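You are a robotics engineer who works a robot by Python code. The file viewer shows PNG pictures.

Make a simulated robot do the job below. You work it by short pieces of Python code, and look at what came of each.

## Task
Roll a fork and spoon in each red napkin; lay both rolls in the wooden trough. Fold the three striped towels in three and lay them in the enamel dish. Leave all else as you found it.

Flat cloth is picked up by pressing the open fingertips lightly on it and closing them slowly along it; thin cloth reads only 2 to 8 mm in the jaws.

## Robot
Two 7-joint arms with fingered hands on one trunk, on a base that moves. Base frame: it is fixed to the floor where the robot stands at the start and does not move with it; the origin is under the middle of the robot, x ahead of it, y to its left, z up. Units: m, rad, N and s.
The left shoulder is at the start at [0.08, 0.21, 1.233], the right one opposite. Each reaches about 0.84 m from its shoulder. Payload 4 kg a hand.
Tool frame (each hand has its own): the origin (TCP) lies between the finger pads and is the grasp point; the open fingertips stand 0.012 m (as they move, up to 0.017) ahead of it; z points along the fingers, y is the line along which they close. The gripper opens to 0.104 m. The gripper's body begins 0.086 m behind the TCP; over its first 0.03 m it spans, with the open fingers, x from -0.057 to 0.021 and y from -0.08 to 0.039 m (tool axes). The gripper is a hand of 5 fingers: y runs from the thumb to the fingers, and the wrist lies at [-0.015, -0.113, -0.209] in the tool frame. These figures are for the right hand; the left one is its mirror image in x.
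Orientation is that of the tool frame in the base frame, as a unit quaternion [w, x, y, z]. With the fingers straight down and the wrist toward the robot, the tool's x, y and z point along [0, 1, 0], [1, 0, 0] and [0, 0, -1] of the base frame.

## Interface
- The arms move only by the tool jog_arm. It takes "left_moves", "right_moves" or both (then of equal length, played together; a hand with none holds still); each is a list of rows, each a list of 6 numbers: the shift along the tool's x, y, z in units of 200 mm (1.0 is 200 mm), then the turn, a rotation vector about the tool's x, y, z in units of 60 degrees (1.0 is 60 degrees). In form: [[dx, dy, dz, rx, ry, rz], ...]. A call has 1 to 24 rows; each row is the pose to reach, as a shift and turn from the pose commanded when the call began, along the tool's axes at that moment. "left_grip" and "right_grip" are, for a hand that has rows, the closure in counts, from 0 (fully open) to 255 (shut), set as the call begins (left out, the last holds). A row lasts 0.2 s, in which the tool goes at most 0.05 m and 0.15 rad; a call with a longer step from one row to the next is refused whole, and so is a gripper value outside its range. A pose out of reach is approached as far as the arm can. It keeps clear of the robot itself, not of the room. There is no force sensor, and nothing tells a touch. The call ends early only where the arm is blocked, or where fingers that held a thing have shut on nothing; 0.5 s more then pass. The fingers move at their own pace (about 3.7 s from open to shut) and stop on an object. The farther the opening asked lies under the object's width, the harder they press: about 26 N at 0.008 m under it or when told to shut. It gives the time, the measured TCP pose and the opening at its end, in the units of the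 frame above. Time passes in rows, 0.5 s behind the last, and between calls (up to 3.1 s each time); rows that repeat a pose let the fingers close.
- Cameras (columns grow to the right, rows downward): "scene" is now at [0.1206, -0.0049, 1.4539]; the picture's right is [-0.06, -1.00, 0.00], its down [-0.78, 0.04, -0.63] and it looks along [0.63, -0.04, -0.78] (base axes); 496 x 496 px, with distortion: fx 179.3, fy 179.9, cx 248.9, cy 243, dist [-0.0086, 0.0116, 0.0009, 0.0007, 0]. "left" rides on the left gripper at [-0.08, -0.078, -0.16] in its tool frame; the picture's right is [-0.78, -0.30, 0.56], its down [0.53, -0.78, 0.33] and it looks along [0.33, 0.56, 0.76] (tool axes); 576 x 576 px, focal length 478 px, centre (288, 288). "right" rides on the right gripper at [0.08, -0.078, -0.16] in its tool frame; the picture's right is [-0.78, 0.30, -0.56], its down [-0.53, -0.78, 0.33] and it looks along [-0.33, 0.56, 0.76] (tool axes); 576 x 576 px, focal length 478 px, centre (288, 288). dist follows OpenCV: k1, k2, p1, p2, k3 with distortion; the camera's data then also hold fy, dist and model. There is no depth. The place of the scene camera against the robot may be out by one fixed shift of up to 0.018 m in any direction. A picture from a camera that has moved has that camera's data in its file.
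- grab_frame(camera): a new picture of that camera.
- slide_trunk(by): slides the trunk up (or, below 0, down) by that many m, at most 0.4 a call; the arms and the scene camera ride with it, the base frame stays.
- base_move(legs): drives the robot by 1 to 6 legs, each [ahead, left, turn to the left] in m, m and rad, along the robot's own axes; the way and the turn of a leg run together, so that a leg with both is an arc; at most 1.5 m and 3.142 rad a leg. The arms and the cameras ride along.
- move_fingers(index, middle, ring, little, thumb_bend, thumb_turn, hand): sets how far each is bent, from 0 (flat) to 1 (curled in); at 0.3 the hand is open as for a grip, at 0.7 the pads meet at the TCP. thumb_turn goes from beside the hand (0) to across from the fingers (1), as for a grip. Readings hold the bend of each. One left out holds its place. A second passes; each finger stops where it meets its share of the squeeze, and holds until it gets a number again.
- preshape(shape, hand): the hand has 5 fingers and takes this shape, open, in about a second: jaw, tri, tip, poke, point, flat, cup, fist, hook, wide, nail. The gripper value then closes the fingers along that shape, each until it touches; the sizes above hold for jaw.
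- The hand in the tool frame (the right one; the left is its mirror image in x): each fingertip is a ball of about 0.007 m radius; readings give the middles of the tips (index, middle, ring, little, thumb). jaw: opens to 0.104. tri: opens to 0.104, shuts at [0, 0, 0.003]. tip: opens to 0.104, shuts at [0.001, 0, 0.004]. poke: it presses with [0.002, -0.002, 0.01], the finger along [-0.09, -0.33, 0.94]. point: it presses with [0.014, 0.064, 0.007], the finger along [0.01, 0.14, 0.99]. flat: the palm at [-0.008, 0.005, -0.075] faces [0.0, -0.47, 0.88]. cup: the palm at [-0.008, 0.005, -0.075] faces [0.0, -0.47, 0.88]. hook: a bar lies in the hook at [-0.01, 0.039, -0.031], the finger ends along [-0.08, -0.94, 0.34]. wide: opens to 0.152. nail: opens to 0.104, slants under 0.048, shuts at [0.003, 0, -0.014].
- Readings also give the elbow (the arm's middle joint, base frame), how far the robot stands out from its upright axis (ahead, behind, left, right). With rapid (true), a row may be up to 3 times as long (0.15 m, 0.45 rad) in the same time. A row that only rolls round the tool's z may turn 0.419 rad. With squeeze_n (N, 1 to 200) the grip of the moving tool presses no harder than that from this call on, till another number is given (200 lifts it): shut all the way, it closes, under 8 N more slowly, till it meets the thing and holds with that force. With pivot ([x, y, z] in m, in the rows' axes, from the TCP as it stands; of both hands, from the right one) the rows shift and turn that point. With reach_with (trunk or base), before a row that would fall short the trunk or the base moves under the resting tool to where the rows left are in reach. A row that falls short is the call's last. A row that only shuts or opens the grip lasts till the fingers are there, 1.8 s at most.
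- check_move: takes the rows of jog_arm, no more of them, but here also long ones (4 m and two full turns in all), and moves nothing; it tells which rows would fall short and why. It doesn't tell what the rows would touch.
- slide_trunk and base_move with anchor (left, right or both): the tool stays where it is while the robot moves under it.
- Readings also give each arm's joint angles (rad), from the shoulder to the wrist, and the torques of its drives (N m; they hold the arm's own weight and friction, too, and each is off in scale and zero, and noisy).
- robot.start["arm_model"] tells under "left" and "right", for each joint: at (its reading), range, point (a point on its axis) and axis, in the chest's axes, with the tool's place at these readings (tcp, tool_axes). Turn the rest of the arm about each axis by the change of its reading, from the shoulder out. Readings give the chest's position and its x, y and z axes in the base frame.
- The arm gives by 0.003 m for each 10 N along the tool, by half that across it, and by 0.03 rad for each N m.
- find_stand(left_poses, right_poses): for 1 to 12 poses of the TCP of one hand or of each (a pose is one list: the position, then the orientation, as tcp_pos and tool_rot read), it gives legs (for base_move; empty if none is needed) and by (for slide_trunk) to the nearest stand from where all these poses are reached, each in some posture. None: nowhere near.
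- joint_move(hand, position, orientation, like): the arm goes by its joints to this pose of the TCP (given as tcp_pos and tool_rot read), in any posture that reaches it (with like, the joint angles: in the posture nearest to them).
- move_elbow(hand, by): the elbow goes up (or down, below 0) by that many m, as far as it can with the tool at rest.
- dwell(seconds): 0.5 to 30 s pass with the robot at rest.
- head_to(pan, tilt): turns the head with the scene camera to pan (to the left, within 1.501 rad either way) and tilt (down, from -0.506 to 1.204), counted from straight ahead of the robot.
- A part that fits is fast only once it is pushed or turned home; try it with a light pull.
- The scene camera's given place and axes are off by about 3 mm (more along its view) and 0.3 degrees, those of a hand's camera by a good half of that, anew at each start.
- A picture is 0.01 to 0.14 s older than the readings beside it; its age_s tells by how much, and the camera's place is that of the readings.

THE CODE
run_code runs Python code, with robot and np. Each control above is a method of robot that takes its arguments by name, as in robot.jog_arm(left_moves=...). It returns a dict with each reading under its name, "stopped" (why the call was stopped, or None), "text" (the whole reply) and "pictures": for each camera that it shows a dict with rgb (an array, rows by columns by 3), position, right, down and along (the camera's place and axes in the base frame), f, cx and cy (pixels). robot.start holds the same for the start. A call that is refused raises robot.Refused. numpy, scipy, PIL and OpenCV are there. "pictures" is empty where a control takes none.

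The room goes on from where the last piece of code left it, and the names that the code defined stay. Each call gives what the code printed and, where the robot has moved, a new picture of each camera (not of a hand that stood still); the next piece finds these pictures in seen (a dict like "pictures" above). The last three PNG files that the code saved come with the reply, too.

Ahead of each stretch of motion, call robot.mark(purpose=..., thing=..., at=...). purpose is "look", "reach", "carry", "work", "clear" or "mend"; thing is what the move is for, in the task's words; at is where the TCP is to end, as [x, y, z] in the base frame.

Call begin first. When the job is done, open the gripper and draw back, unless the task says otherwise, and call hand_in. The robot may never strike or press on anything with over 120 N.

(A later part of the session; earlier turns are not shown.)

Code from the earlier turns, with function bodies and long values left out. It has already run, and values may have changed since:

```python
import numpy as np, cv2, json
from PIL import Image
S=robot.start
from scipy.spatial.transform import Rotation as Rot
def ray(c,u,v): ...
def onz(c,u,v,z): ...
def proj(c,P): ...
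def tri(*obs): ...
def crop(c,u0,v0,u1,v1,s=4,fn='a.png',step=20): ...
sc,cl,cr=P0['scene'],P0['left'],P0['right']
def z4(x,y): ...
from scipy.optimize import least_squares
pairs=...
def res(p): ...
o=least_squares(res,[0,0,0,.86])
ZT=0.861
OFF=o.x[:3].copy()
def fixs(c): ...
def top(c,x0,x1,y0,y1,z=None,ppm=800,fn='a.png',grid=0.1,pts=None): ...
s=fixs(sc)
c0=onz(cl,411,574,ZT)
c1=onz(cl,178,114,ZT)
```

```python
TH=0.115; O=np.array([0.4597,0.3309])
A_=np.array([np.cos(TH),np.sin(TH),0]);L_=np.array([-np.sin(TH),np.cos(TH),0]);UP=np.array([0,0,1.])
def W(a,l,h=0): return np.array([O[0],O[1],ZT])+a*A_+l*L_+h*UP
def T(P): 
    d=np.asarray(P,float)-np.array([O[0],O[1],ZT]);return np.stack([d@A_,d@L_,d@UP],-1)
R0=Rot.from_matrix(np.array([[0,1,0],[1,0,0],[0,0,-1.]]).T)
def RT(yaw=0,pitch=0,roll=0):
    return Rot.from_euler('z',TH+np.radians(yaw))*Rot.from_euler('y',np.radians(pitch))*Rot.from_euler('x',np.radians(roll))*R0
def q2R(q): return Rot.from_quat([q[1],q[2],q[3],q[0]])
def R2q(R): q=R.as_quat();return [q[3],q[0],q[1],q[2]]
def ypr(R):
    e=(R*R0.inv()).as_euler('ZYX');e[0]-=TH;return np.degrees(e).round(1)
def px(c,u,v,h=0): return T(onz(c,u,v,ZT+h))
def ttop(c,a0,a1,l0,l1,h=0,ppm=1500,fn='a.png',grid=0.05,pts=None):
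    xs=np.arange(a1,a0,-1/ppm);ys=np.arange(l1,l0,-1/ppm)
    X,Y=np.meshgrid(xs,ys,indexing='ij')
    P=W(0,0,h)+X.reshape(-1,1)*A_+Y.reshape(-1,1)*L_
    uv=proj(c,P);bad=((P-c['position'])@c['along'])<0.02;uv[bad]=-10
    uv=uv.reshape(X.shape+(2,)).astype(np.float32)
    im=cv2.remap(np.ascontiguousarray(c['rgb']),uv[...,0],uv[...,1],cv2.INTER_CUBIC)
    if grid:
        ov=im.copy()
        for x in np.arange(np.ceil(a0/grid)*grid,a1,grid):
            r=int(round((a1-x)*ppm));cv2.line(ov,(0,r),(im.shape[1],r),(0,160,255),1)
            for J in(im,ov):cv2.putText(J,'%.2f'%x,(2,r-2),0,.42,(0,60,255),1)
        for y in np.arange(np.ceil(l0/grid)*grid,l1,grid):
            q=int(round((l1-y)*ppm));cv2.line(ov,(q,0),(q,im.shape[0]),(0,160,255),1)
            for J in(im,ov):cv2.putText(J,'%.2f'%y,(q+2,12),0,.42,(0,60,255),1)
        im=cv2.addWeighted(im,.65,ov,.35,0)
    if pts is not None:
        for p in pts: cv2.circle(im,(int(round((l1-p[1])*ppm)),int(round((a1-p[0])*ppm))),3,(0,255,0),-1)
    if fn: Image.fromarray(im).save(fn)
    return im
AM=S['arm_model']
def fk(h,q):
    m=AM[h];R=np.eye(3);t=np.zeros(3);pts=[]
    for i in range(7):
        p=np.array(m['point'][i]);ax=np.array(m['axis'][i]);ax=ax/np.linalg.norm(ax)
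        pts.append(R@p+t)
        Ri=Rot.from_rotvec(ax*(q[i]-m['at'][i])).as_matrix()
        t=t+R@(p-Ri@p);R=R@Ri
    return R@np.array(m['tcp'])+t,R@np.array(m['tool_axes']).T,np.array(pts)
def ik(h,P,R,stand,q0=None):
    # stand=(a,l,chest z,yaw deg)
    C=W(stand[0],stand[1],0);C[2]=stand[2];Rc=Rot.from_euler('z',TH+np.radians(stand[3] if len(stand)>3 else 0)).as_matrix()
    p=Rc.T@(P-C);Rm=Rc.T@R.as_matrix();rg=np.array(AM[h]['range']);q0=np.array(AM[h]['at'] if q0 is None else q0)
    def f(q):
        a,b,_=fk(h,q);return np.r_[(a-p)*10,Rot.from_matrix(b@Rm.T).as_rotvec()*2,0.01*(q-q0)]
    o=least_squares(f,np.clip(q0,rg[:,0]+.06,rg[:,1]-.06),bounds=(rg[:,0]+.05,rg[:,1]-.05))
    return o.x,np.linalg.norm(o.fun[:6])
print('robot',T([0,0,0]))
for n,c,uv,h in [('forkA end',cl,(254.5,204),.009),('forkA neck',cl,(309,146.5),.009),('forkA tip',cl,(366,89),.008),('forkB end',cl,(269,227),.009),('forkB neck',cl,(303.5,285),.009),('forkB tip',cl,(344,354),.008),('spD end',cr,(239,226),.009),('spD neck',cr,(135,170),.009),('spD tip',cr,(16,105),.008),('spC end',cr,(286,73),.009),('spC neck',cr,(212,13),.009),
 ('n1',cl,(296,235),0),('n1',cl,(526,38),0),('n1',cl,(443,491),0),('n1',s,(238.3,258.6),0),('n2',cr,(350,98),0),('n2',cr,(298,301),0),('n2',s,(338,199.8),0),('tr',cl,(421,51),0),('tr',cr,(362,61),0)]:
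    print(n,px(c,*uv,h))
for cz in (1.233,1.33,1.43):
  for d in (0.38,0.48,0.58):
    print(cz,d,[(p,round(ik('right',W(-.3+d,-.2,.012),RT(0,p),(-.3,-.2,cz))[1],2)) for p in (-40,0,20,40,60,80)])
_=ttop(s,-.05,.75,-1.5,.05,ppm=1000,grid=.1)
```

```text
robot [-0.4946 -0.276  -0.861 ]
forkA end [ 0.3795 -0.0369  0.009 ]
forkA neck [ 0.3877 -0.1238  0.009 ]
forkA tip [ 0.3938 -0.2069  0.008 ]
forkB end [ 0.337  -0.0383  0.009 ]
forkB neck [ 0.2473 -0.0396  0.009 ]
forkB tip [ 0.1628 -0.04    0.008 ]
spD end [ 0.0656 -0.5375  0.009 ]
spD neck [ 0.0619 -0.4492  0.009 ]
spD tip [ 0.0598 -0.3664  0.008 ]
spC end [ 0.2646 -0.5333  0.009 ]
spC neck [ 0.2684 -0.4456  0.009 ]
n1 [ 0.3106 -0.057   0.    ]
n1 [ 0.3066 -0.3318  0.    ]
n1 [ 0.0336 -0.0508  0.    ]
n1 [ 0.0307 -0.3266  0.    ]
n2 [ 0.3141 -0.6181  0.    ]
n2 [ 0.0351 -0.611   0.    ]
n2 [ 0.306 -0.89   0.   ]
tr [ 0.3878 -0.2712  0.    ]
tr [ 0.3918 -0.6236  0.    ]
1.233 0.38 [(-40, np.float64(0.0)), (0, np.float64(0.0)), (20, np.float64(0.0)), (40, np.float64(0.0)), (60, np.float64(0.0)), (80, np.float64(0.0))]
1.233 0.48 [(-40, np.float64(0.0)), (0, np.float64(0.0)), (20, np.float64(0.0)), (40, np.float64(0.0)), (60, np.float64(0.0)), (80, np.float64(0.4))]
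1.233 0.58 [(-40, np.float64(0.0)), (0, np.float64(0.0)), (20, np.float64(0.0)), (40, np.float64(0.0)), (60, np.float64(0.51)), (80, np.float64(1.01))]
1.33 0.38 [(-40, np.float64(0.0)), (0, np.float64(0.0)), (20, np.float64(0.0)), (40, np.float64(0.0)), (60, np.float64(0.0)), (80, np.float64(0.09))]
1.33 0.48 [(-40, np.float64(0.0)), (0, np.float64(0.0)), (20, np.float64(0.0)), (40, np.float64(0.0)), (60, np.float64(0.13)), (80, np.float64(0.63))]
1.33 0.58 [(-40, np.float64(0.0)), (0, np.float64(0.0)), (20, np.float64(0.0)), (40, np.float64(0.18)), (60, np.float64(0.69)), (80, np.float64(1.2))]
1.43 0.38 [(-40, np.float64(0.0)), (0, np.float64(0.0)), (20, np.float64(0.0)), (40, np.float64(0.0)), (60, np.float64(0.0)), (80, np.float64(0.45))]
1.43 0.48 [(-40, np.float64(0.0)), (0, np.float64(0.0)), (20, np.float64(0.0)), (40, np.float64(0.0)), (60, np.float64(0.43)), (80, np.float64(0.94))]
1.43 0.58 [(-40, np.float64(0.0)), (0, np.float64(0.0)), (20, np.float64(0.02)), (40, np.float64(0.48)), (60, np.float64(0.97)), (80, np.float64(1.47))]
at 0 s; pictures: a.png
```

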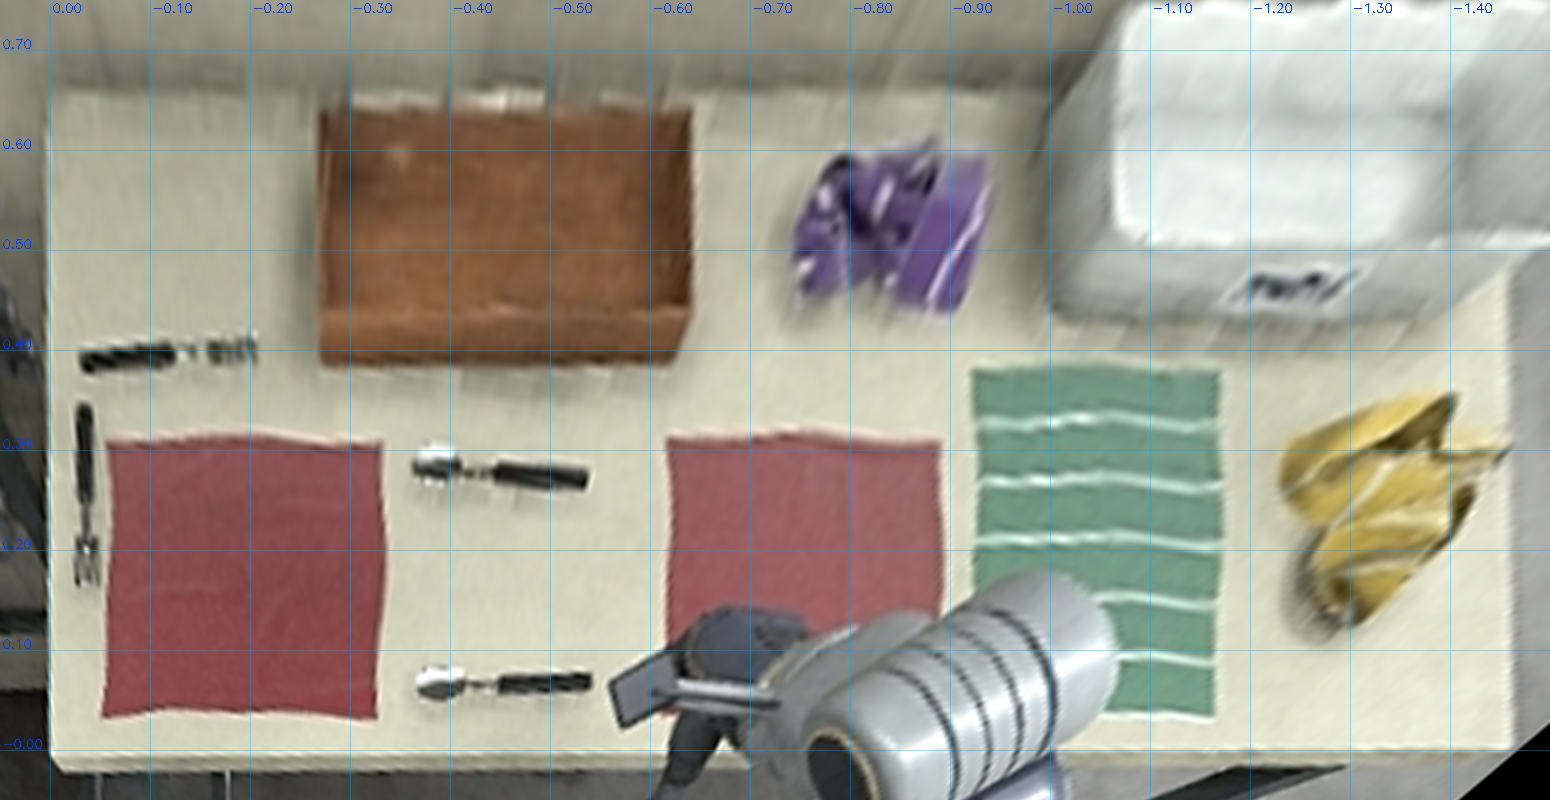

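```python
from scipy.spatial.transform import Slerp
from scipy.ndimage import uniform_filter1d
LAST=dict(S);CMD={};PIC=dict(S['pictures']);HIST=[]
def meas(h,r=None):
    r=r or LAST;return np.array(r[h+'_tcp_pos'],float),q2R(r[h+'_tool_rot'])
def sync(hs=('left','right')):
    for h in hs: CMD[h]=meas(h)
sync()
def upd(r):
    LAST.update({k:v for k,v in r.items() if k!='pictures'})
    if r.get('pictures'): PIC.update(r['pictures']);HIST.append(r['pictures'])
    if r.get('stopped'): print('STOPPED',r['stopped'],r['text'][:600])
    return r
def st(hs=('left','right'),full=False):
    for h in hs:
        p,R=meas(h);print(h,'at',T(p),ypr(R),'err mm',((T(p)-T(CMD[h][0]))*1000).round(1),'open',LAST[h+'_opening'],'elb',T(LAST[h+'_elbow']).round(2))
        if full: print('   q',LAST[h+'_joint angles'],'\n   tq',LAST[h+'_joint torques'],'\n   bend',LAST[h+'_bend'],'\n   tips',tips(h).round(4).tolist())
    print('t',LAST['time'])
def tips(h):
    p,R=meas(h);return T(p+R.apply(np.array(LAST[h+'_fingertips'])))
def stand():
    x,y,hd=LAST['robot x, y, heading'];return np.r_[T([x,y,0])[:2],LAST['chest position'][2],np.degrees(hd-TH)]
def drive(a,l,yaw=0,**kw):
    x,y,hd=LAST['robot x, y, heading'];d=W(a,l)[:2]-[x,y];ph=TH+np.radians(yaw)-hd
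    c,s_=np.cos(hd+ph/2),np.sin(hd+ph/2);v=np.array([c*d[0]+s_*d[1],-s_*d[0]+c*d[1]])/np.sinc(ph/2/np.pi)
    r=upd(robot.base_move(legs=[[float(v[0]),float(v[1]),float(ph)]],**kw));sync();print('stand',stand());return r
def wp(a,l,h,yaw=0,pitch=0,roll=0,v=0.045,n=None): return dict(p=W(a,l,h),R=RT(yaw,pitch,roll),v=v,n=n)
def plan(left=None,right=None,smooth=1.2,w=0.135):
    H={h:x for h,x in (('left',left),('right',right)) if x}
    K={h:[dict(p=CMD[h][0],R=CMD[h][1])]+x for h,x in H.items()}
    D={h:np.array([max(np.linalg.norm(b['p']-a['p'])/b['v'],(b['R']*a['R'].inv()).magnitude()/w,b['n'] or 0,1e-3) for a,b in zip(k,k[1:])]) for h,k in K.items()}
    if len(H)==2:
        if len(left)==len(right): m=np.maximum(D['left'],D['right']);D={h:m for h in H}
        else: m=max(d.sum() for d in D.values());D={h:d*m/d.sum() for h,d in D.items()}
    out={}
    for h,k in K.items():
        t=np.r_[0,np.cumsum(D[h])];N=int(np.ceil(t[-1]+smooth-1e-6));t=t*(N-smooth)/t[-1]+smooth/2
        tt=np.clip(np.arange(1,N+1)[:,None]+np.linspace(-smooth/2,smooth/2,9)[None],t[0],t[-1])
        Pk=np.array([x['p'] for x in k]);sl=Slerp(t,Rot.concatenate([x['R'] for x in k]))
        out[h]=[(np.array([np.interp(r,t,Pk[:,i]).mean() for i in range(3)]),sl(r).mean()) for r in tt]
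    return out
def rows(h,seq):
    p0,Rr=CMD[h];return [np.r_[Rr.inv().apply(p-p0)/.2,(Rr.inv()*R).as_rotvec()/np.radians(60)].round(5).tolist() for p,R in seq]
def cnt(o): return int(np.clip(round(255*(1-o/0.104)),0,255))
def run(pl,lg=None,rg=None,**kw):
    N=len(next(iter(pl.values())));nc=int(np.ceil(N/24));cuts=np.linspace(0,N,nc+1).round().astype(int)
    for i,j in zip(cuts,cuts[1:]):
        a={h+'_moves':rows(h,s_[i:j]) for h,s_ in pl.items()}
        if i==0:
            if lg is not None:a['left_grip']=cnt(lg)
            if rg is not None:a['right_grip']=cnt(rg)
        r=upd(robot.jog_arm(**a,**kw))
        for h in pl: CMD[h]=pl[h][j-1]
        if r['stopped']: sync(tuple(pl));print('resynced');return False
    return True
def go(left=None,right=None,lg=None,rg=None,smooth=1.2,w=0.135,**kw): return run(plan(left,right,smooth,w),lg,rg,**kw)
def chk(left=None,right=None):
    pl=plan(left,right);N=len(next(iter(pl.values())));idx=np.unique(np.linspace(0,N-1,min(N,24)).round().astype(int))
    print(N,'rows:',robot.check_move(**{h+'_moves':rows(h,[s_[i] for i in idx]) for h,s_ in pl.items()})['text'][:900])
def mark(purpose,thing,at): robot.mark(purpose=purpose,thing=thing,at=[round(float(x),3) for x in W(*at)])
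def grab(c):
    r=robot.grab_frame(camera=c);PIC.update(r['pictures']);return fixs(PIC[c]) if c=='scene' else PIC[c]
mark('reach','fork and spoon',(0.10,-0.44,0.15))
drive(-0.32,-0.24);st()
```

```text
stand [-0.3161 -0.2422  1.2325  0.0573]
left at [0.2147 0.0179 0.2089] [-0.1  0.2  0. ] err mm [0. 0. 0.] open 0.1037 elb [-0.08  0.18  0.22]
right at [ 0.1059 -0.4454  0.1478] [-0.1  0.2  0. ] err mm [0. 0. 0.] open 0.1037 elb [-0.14 -0.67  0.19]
t 2.2
at 2 s; pictures: scene, right, left
```

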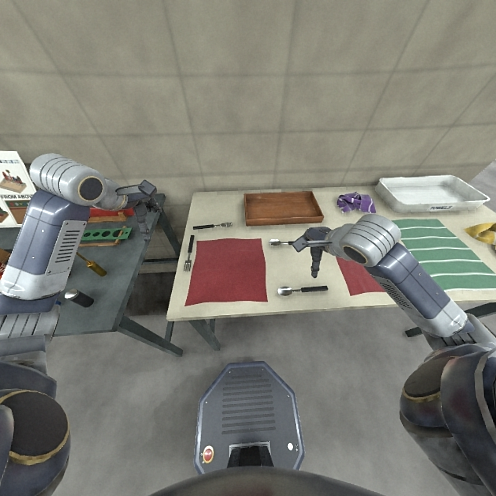

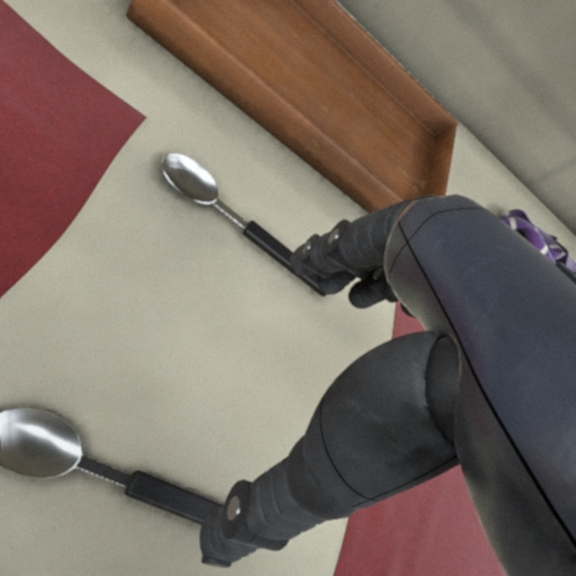

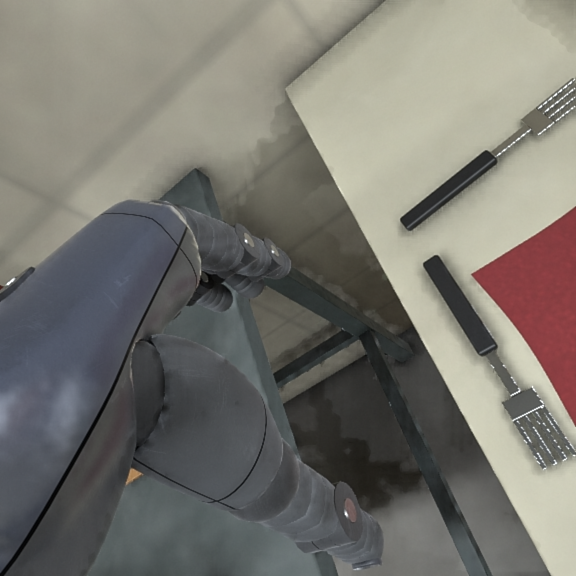

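```python
L1,R1=seen['left'],seen['right']
def t2(*o): X,e=tri(*o);return T(X),e
print(t2((cl,296,235),(L1,471,273.5)),t2((cl,178,114),(L1,285,90)))
print(t2((cl,526,38),(R1,146,117.5)),t2((cl,421,51),(R1,127,14)))
print(t2((cr,135,170),(R1,133,480)),t2((cr,212,13),(R1,248,225)))
print(t2((cl,309,146.5),(L1,491,156)),t2((cl,254.5,204),(L1,406,221)))
crop(R1,0,380,260,560,4,'a.png');crop(L1,380,60,576,300,4,'b.png')
```

```text
(array([ 0.319 , -0.0549, -0.0091]), [0.0002, 0.0002]) (array([ 0.6863,  0.0089, -0.0198]), [0.0002, 0.0002])
(array([ 0.3097, -0.333 , -0.0013]), [0.0014, 0.0014]) (array([ 0.3909, -0.2719, -0.001 ]), [0.0013, 0.0013])
(array([ 0.07  , -0.4501, -0.0012]), [0.0006, 0.0006]) (array([ 0.2825, -0.4459, -0.0007]), [0.0001, 0.0001])
(array([ 0.4013, -0.1226, -0.0033]), [0.0004, 0.0004]) (array([ 0.3952, -0.0332, -0.0046]), [0.0007, 0.0007])
at 2 s; pictures: a.png, b.png
```

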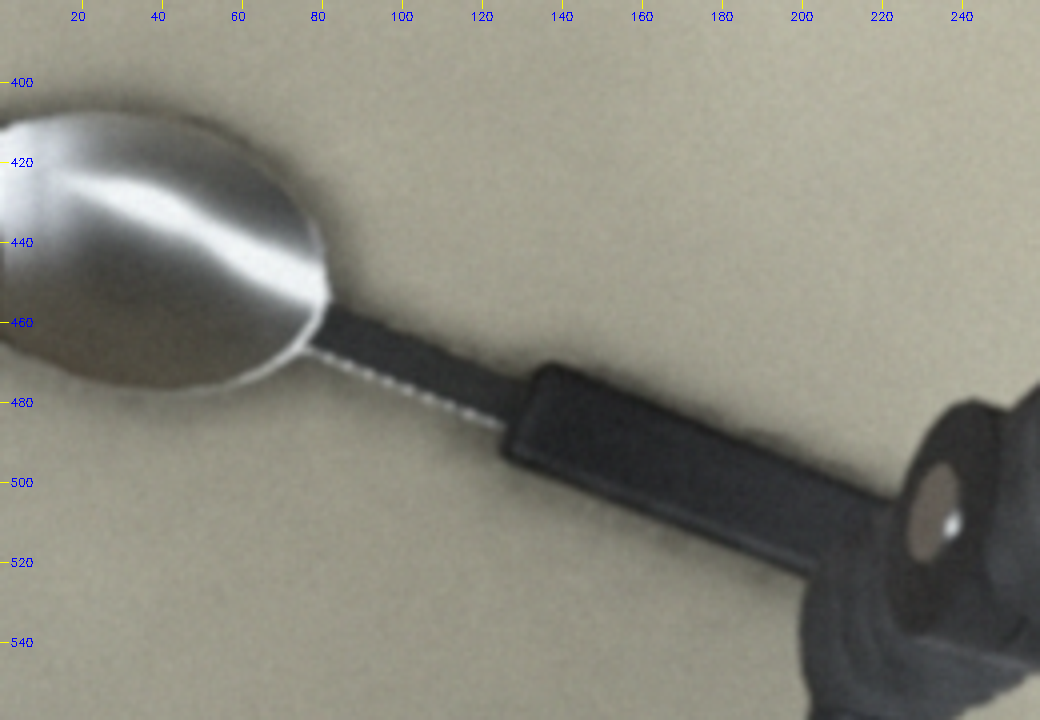

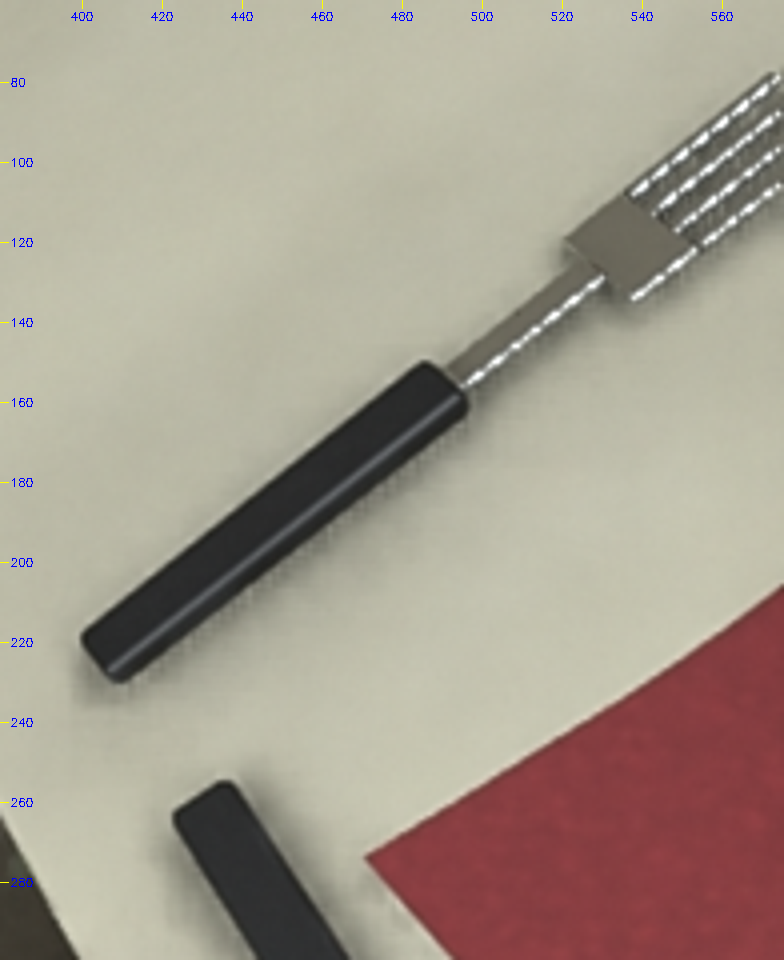

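```python
lw=[wp(0.392,-0.105,0.045,5.4)];rw=[wp(0.066,-0.467,0.045,2.4)]
chk(lw,rw)
mark('reach','fork and spoon',(0.066,-0.467,0.045))
for x in lw+rw:x['n']=10
go(lw,rw,0.034,0.034);st(full=True)
```

```text
8 rows: every row is in reach
left fingertips at the last pose, as now bent (base frame): [[0.918, 0.277, 0.904], [0.916, 0.294, 0.903], [0.913, 0.311, 0.907], [0.907, 0.325, 0.926], [0.803, 0.259, 0.905]]
right fingertips at the last pose, as now bent (base frame): [[0.634, -0.111, 0.903], [0.638, -0.127, 0.903], [0.641, -0.144, 0.907], [0.641, -0.159, 0.926], [0.52, -0.135, 0.904]]
left at [ 0.3911 -0.1056  0.0456] [5.3 0.  0. ] err mm [-0.9 -0.6  0.6] open 0.0325 elb [0.01 0.05 0.22]
   q [0.234, 1.093, -1.002, 0.859, 0.483, -1.089, 0.632] 
   tq [0.28, 21.33, 4.29, 6.35, -0.35, 0.58, 0.08] 
   bend [0.57, 0.57, 0.57, 0.57, 0.58, 1.0] 
   tips [[0.4158, -0.1091, 0.0417], [0.414, -0.0923, 0.0416], [0.413, -0.0766, 0.045], [0.4129, -0.0602, 0.0571], [0.3676, -0.108, 0.0428]]
right at [ 0.0657 -0.4675  0.0454] [2.2 0.1 0.1] err mm [-0.3 -0.5  0.4] open 0.0335 elb [-0.28 -0.66  0.16]
   q [1.665, 0.742, -1.902, 2.244, 0.396, -1.306, 0.55] 
   tq [0.03, 4.04, 2.77, 4.68, -0.46, 0.79, 0.05] 
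   bend [0.57, 0.57, 0.57, 0.57, 0.57, 1.0] 
   tips [[0.0897, -0.4603, 0.042], [0.0898, -0.4779, 0.0413], [0.0906, -0.494, 0.0452], [0.0941, -0.5092, 0.0571], [0.041, -0.4683, 0.0425]]
t 5.8
at 6 s; pictures: scene, right, left
```

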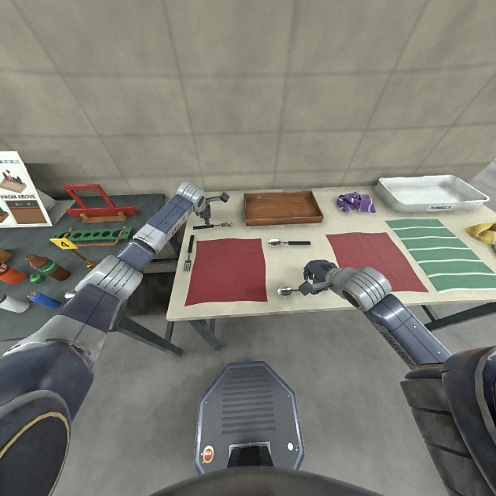

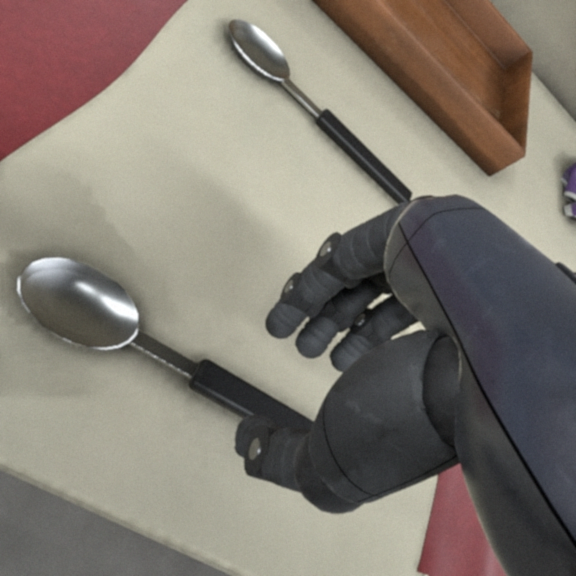

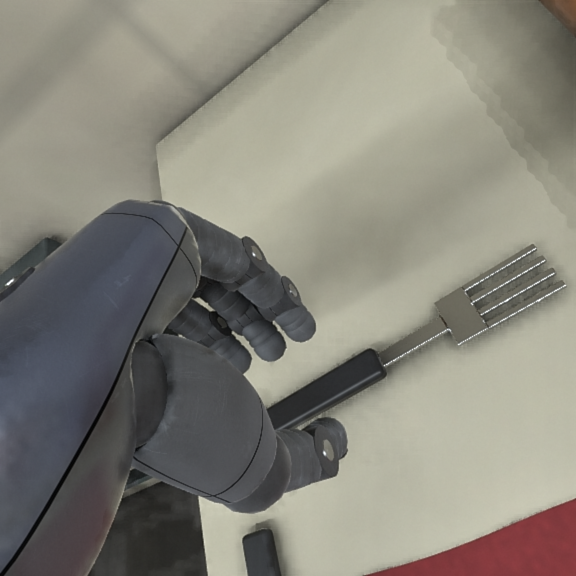

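```python
L2,R2=seen['left'],seen['right']
print('tbl corner',t2((L1,285,90),(L2,156,144)))
print('trough corner',t2((R1,457,123),(R2,532,50)))
crop(R2,0,230,280,440,4,'a.png',10);crop(L2,330,220,576,410,4,'b.png',10);crop(L1,470,70,576,180,8,'c.png',10)
```

```text
tbl corner (array([ 0.6802,  0.008 , -0.0142]), [0.0012, 0.0012])
trough corner (array([ 0.5833, -0.6192,  0.0364]), [0.0012, 0.0012])
at 6 s; pictures: a.png, b.png, c.png
```

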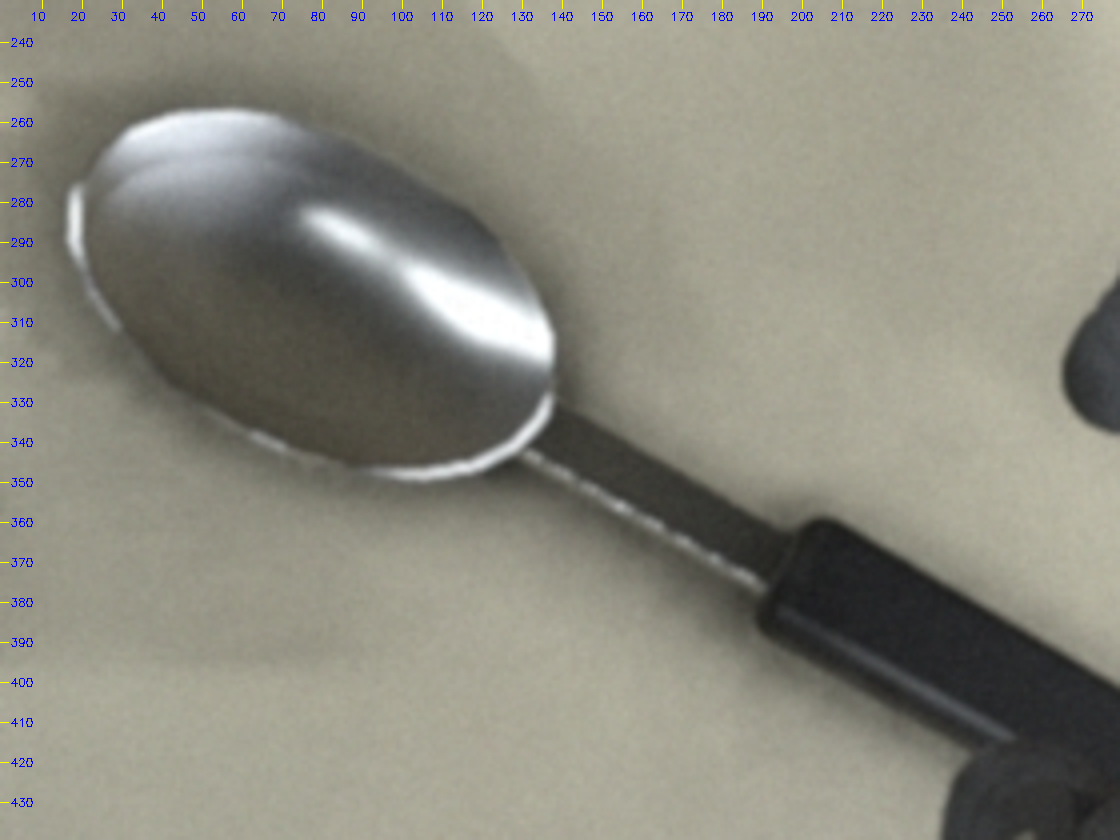

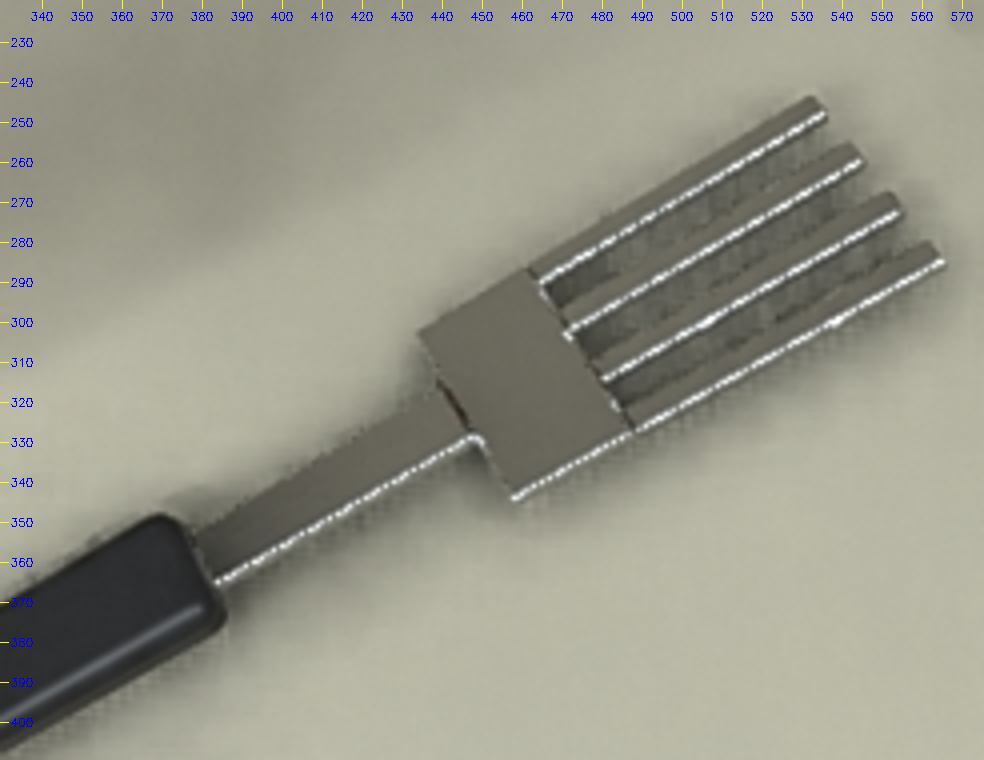

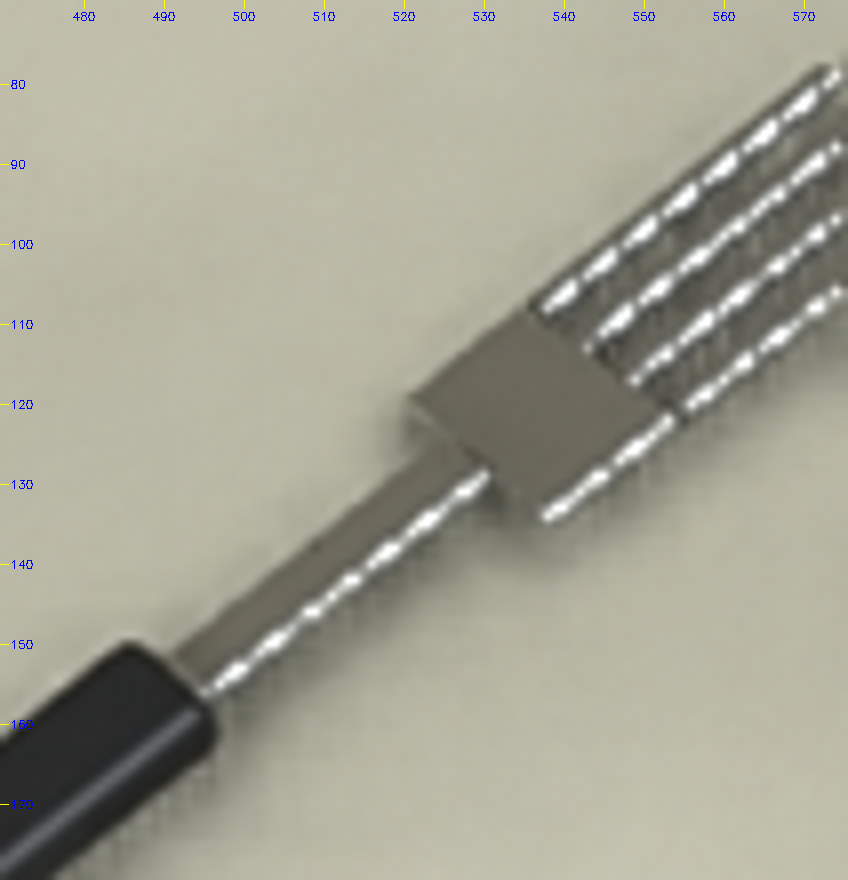

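```python
print('fork plate',t2((L1,520.7,119.3),(L2,433.7,302.5)),t2((L1,537.3,134.3),(L2,457.7,344)))
print('fork handle top corners',t2((L1,485.5,149.7),(L2,370,347.7)),t2((L1,494.5,158),(L2,381,370.5)))
print('spoon neck',t2((R1,76.5,466.5),(R2,129,342)),t2((R1,125,486),(R2,190.5,376.5)))
print('spoon handle top corner',t2((R1,137,470.5),(R2,205,358.7)))
print('fork B end',t2((L1,430,258),(L2,256,533)))
_=ttop(L2,.3,.48,-.25,0,h=0,ppm=4000,grid=.02,fn='a.png');_=ttop(R2,0,.14,-.56,-.33,h=0,ppm=4000,grid=.02,fn='b.png')
```

```text
fork plate (array([ 0.4175, -0.1585, -0.0056]), [0.0006, 0.0006]) (array([ 0.3953, -0.16  , -0.0069]), [0.0001, 0.0001])
fork handle top corners (array([ 0.41  , -0.1221, -0.0029]), [0.0003, 0.0003]) (array([ 0.3974, -0.1233, -0.0033]), [0.0002, 0.0002])
spoon neck (array([ 0.0648, -0.417 , -0.0041]), [0.0008, 0.0008]) (array([ 0.0659, -0.4487, -0.0043]), [0.0, 0.0])
spoon handle top corner (array([ 0.0758, -0.4502, -0.001 ]), [0.0002, 0.0002])
fork B end (array([ 0.3488, -0.0346, -0.0036]), [0.0001, 0.0001])
at 6 s; pictures: a.png, b.png
```

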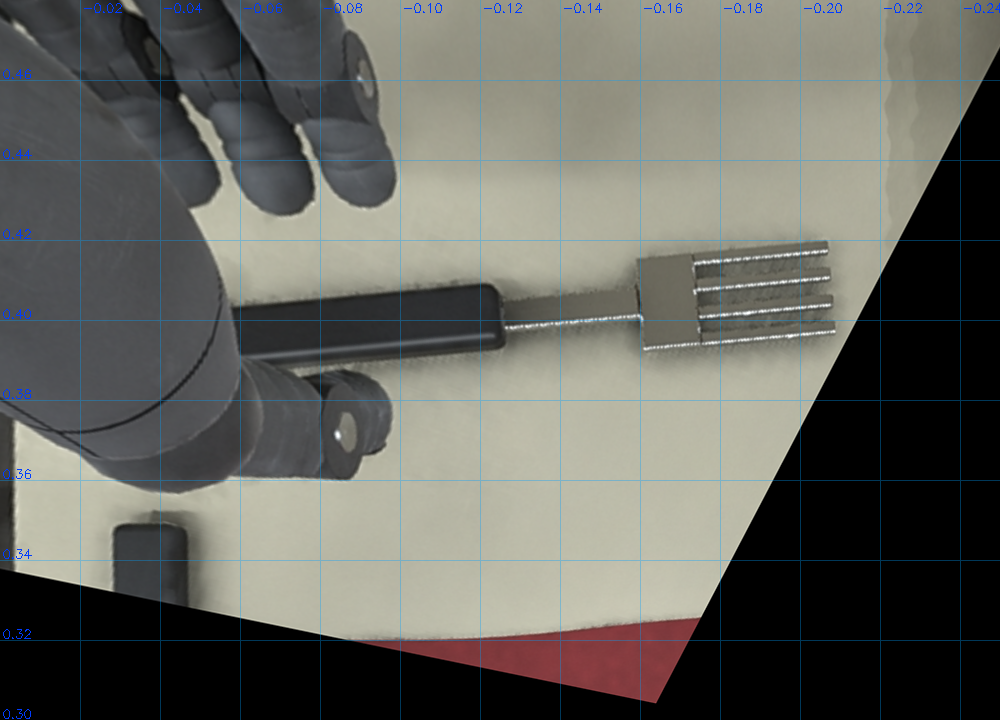

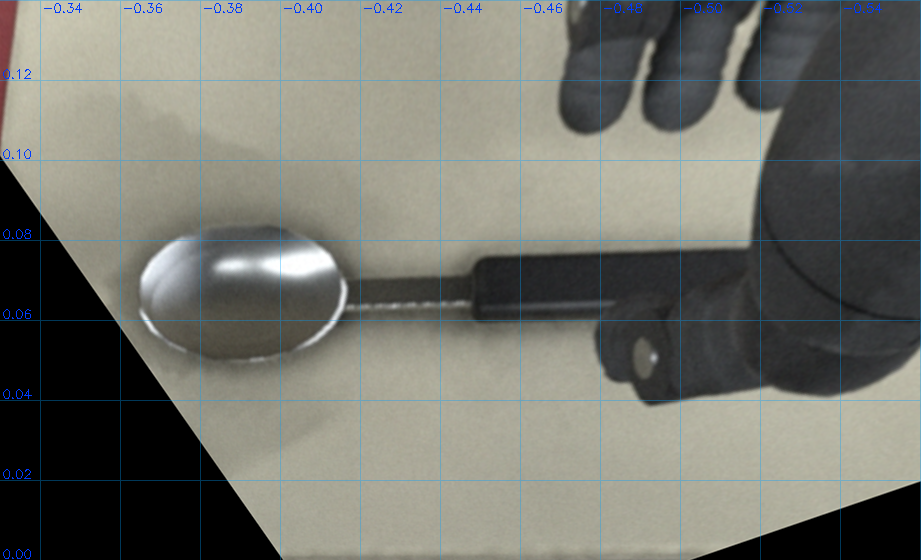

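```python
ZT=0.851
mark('reach','fork and spoon',(0.0705,-0.467,0.011))
go([wp(0.4025,-0.105,0.025,5.2,v=.02),wp(0.4025,-0.105,0.0105,5.2,v=.008)],[wp(0.0705,-0.467,0.025,2.2,v=.02),wp(0.0705,-0.467,0.0105,2.2,v=.008)]);st(full=True)
```

```text
left at [ 0.4019 -0.1051  0.0114] [5.2 0.  0. ] err mm [-0.6 -0.1  0.9] open 0.0325 elb [0.01 0.03 0.23]
   q [0.175, 1.07, -1.002, 0.695, 0.478, -0.946, 0.616] 
   tq [-0.12, 21.87, 3.64, 6.22, -0.23, 0.61, 0.05] 
   bend [0.57, 0.57, 0.57, 0.57, 0.58, 1.0] 
   tips [[0.4266, -0.1087, 0.0075], [0.4249, -0.0919, 0.0074], [0.4239, -0.0762, 0.0108], [0.4239, -0.0598, 0.0229], [0.3784, -0.1074, 0.0086]]
right at [ 0.07   -0.4675  0.0113] [2.2 0.1 0.1] err mm [-0.5 -0.5  0.8] open 0.0335 elb [-0.27 -0.68  0.19]
   q [1.651, 0.836, -2.068, 2.138, 0.314, -1.112, 0.695] 
   tq [0.35, 4.06, 2.92, 4.63, -0.45, 0.75, -0.02] 
   bend [0.57, 0.57, 0.57, 0.57, 0.57, 1.0] 
   tips [[0.0941, -0.4603, 0.0079], [0.0941, -0.4779, 0.0072], [0.0949, -0.494, 0.0111], [0.0984, -0.5092, 0.023], [0.0453, -0.4683, 0.0084]]
t 7.1
at 7 s; pictures: scene, right, left
```

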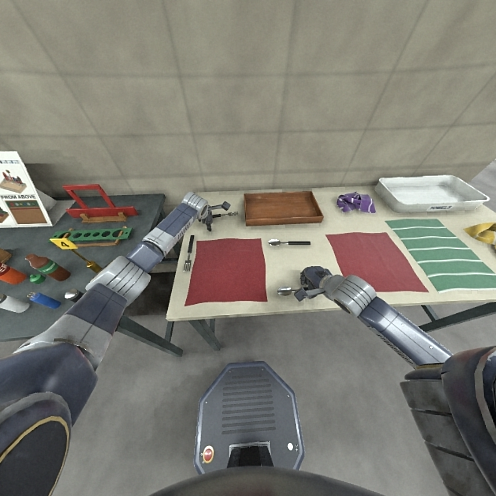

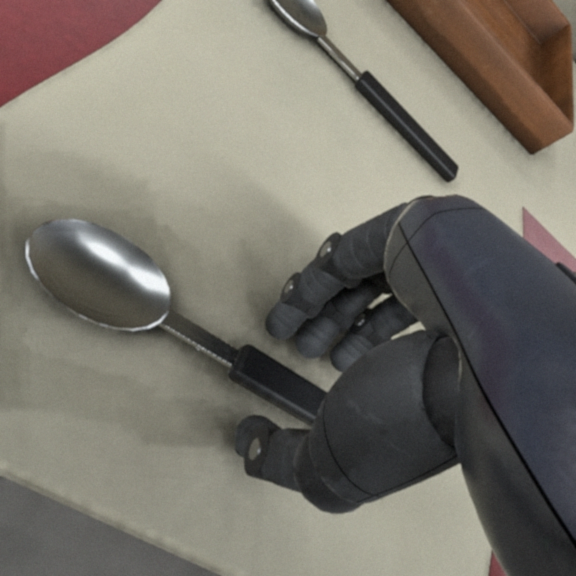

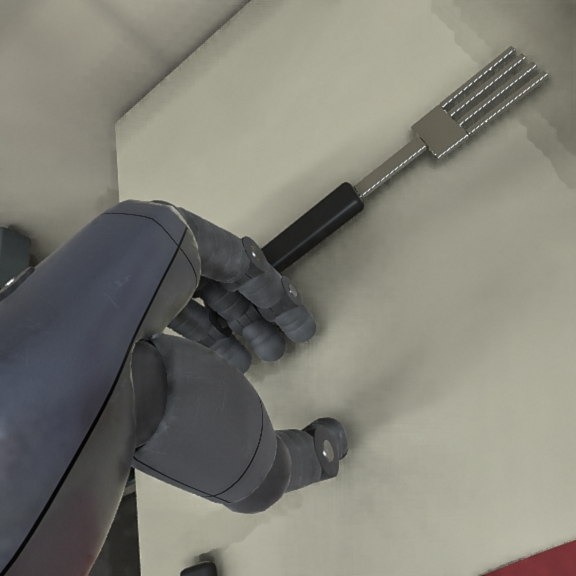

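```python
L3=grab('left')
print(L3['position'],L3['age_s'],px(L3,116,122),px(L2,156,144))
print('neck',px(L3,352,195,.008),'tip',px(L3,531,60,.005),'before',px(L2,376,360,.008),px(L2,549,265,.005))
print('forkB',px(L3,198,568,.008),px(L2,256,533,.008))
_=ttop(L3,.3,.55,-.25,0.03,h=0.008,ppm=3000,grid=.02,fn='a.png',pts=tips('left'))
crop(grab('scene'),170,180,270,260,10,'b.png',10)
```

```text
[0.8115 0.1783 1.0235] 0.043 [0.6749 0.0043 0.    ] [0.6756 0.0048 0.    ]
neck [ 0.471  -0.1526  0.008 ] tip [ 0.4832 -0.2383  0.005 ] before [ 0.4029 -0.123   0.008 ] [ 0.4099 -0.2079  0.005 ]
forkB [ 0.3483 -0.037   0.008 ] [ 0.3485 -0.0359  0.008 ]
at 7 s; pictures: a.png, b.png
```

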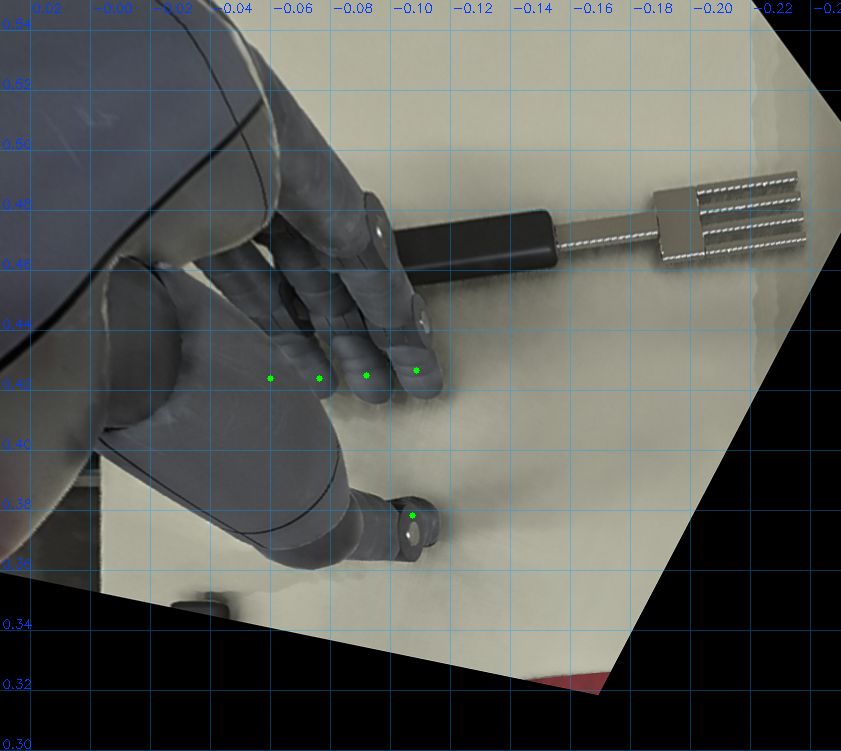

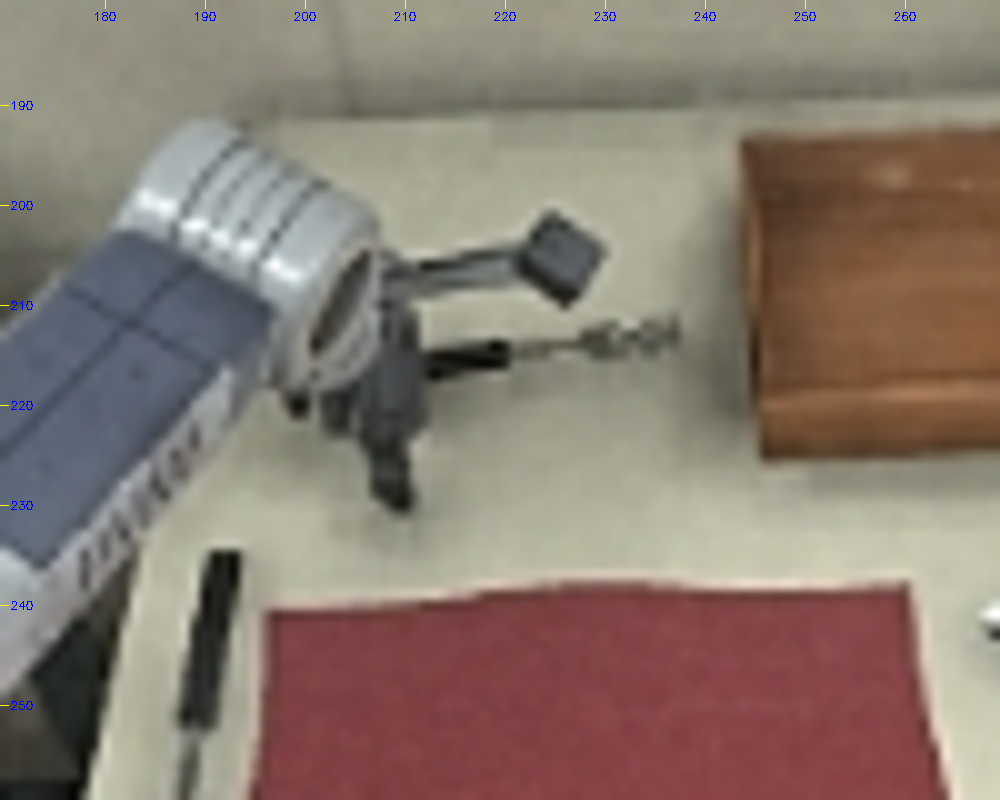

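```python
_=ttop(L1,.13,.38,-.12,0.02,h=0.008,ppm=4000,grid=.02,fn='a.png')
_=ttop(L1,.13,.38,-.12,0.02,h=0.001,ppm=4000,grid=.02,fn='b.png')
print(px(L1,430,258,.008),px(L1,486,348,.008),px(L1,471,273.5,.001))
lw=[wp(0.39,-0.10,0.05,-5),wp(0.278,-0.037,0.05,-90)]
chk(lw)
```

```text
[ 0.348  -0.0346  0.008 ] [ 0.257  -0.0344  0.008 ] [ 0.3191 -0.0551  0.001 ]
14 rows: every row is in reach
left fingertips at the last pose, as now bent (base frame): [[0.736, 0.301, 0.898], [0.753, 0.303, 0.898], [0.769, 0.304, 0.902], [0.785, 0.305, 0.914], [0.736, 0.35, 0.899]]
at 7 s; pictures: scene, a.png, b.png
```

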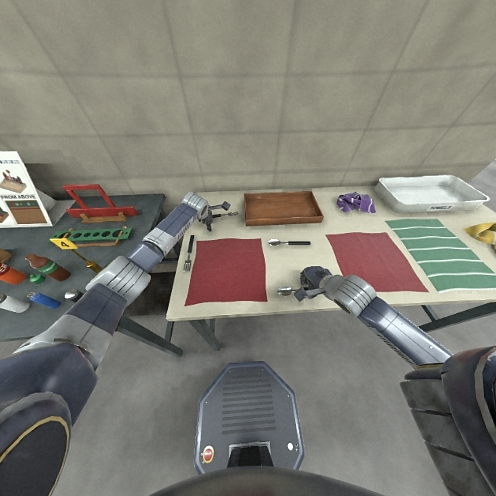

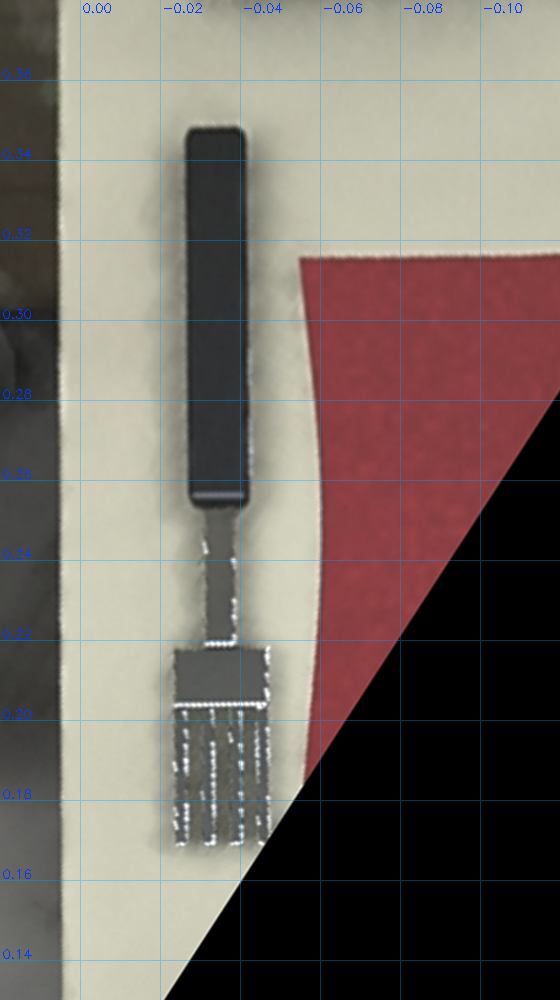

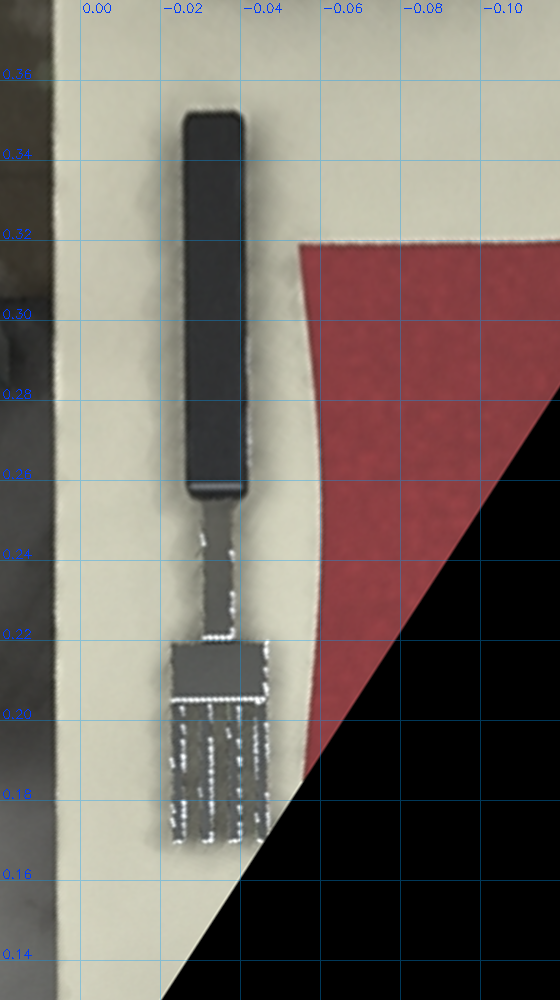

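```python
mark('reach','fork',(0.274,-0.0345,0.01))
lw=[wp(0.395,-0.10,0.045,-3,v=.025),wp(0.274,-0.0345,0.04,-89.5),wp(0.274,-0.0345,0.0098,-89.5,v=.012)]
rw=[wp(0.0708,-0.467,0.0098,2.2)]*3
go(lw,rw,0.028,0.0,squeeze_n=8);st(full=True)
```

```text
left at [ 0.2727 -0.0339  0.0114] [-89.4   0.1   0.4] err mm [-1.3  0.6  1.6] open 0.0272 elb [-0.02  0.1   0.23]
   q [0.478, 1.07, -0.922, 0.648, 1.422, -1.494, -1.585] 
   tq [-0.47, 20.04, 3.73, 4.93, 0.52, 0.12, 0.03] 
   bend [0.59, 0.59, 0.59, 0.59, 0.6, 1.0] 
   tips [[0.2666, -0.055, 0.0074], [0.284, -0.0552, 0.0072], [0.2996, -0.0552, 0.0115], [0.3162, -0.0561, 0.0236], [0.2731, -0.0123, 0.0085]]
right at [ 0.0698 -0.4671  0.0118] [2.3 0.  0. ] err mm [-1.  -0.1  2. ] open 0.007 elb [-0.27 -0.68  0.19]
   q [1.653, 0.836, -2.068, 2.14, 0.316, -1.112, 0.693] 
   tq [-0.12, 4.48, 2.08, 3.37, -0.3, 0.42, -0.03] 
   bend [0.66, 0.68, 0.7, 0.71, 0.65, 1.0] 
   tips [[0.0806, -0.4605, 0.0068], [0.0802, -0.4772, 0.0081], [0.0779, -0.4953, 0.011], [0.0785, -0.5085, 0.0236], [0.0539, -0.4662, 0.0078]]
t 10.8
at 11 s; pictures: scene, right, left
```

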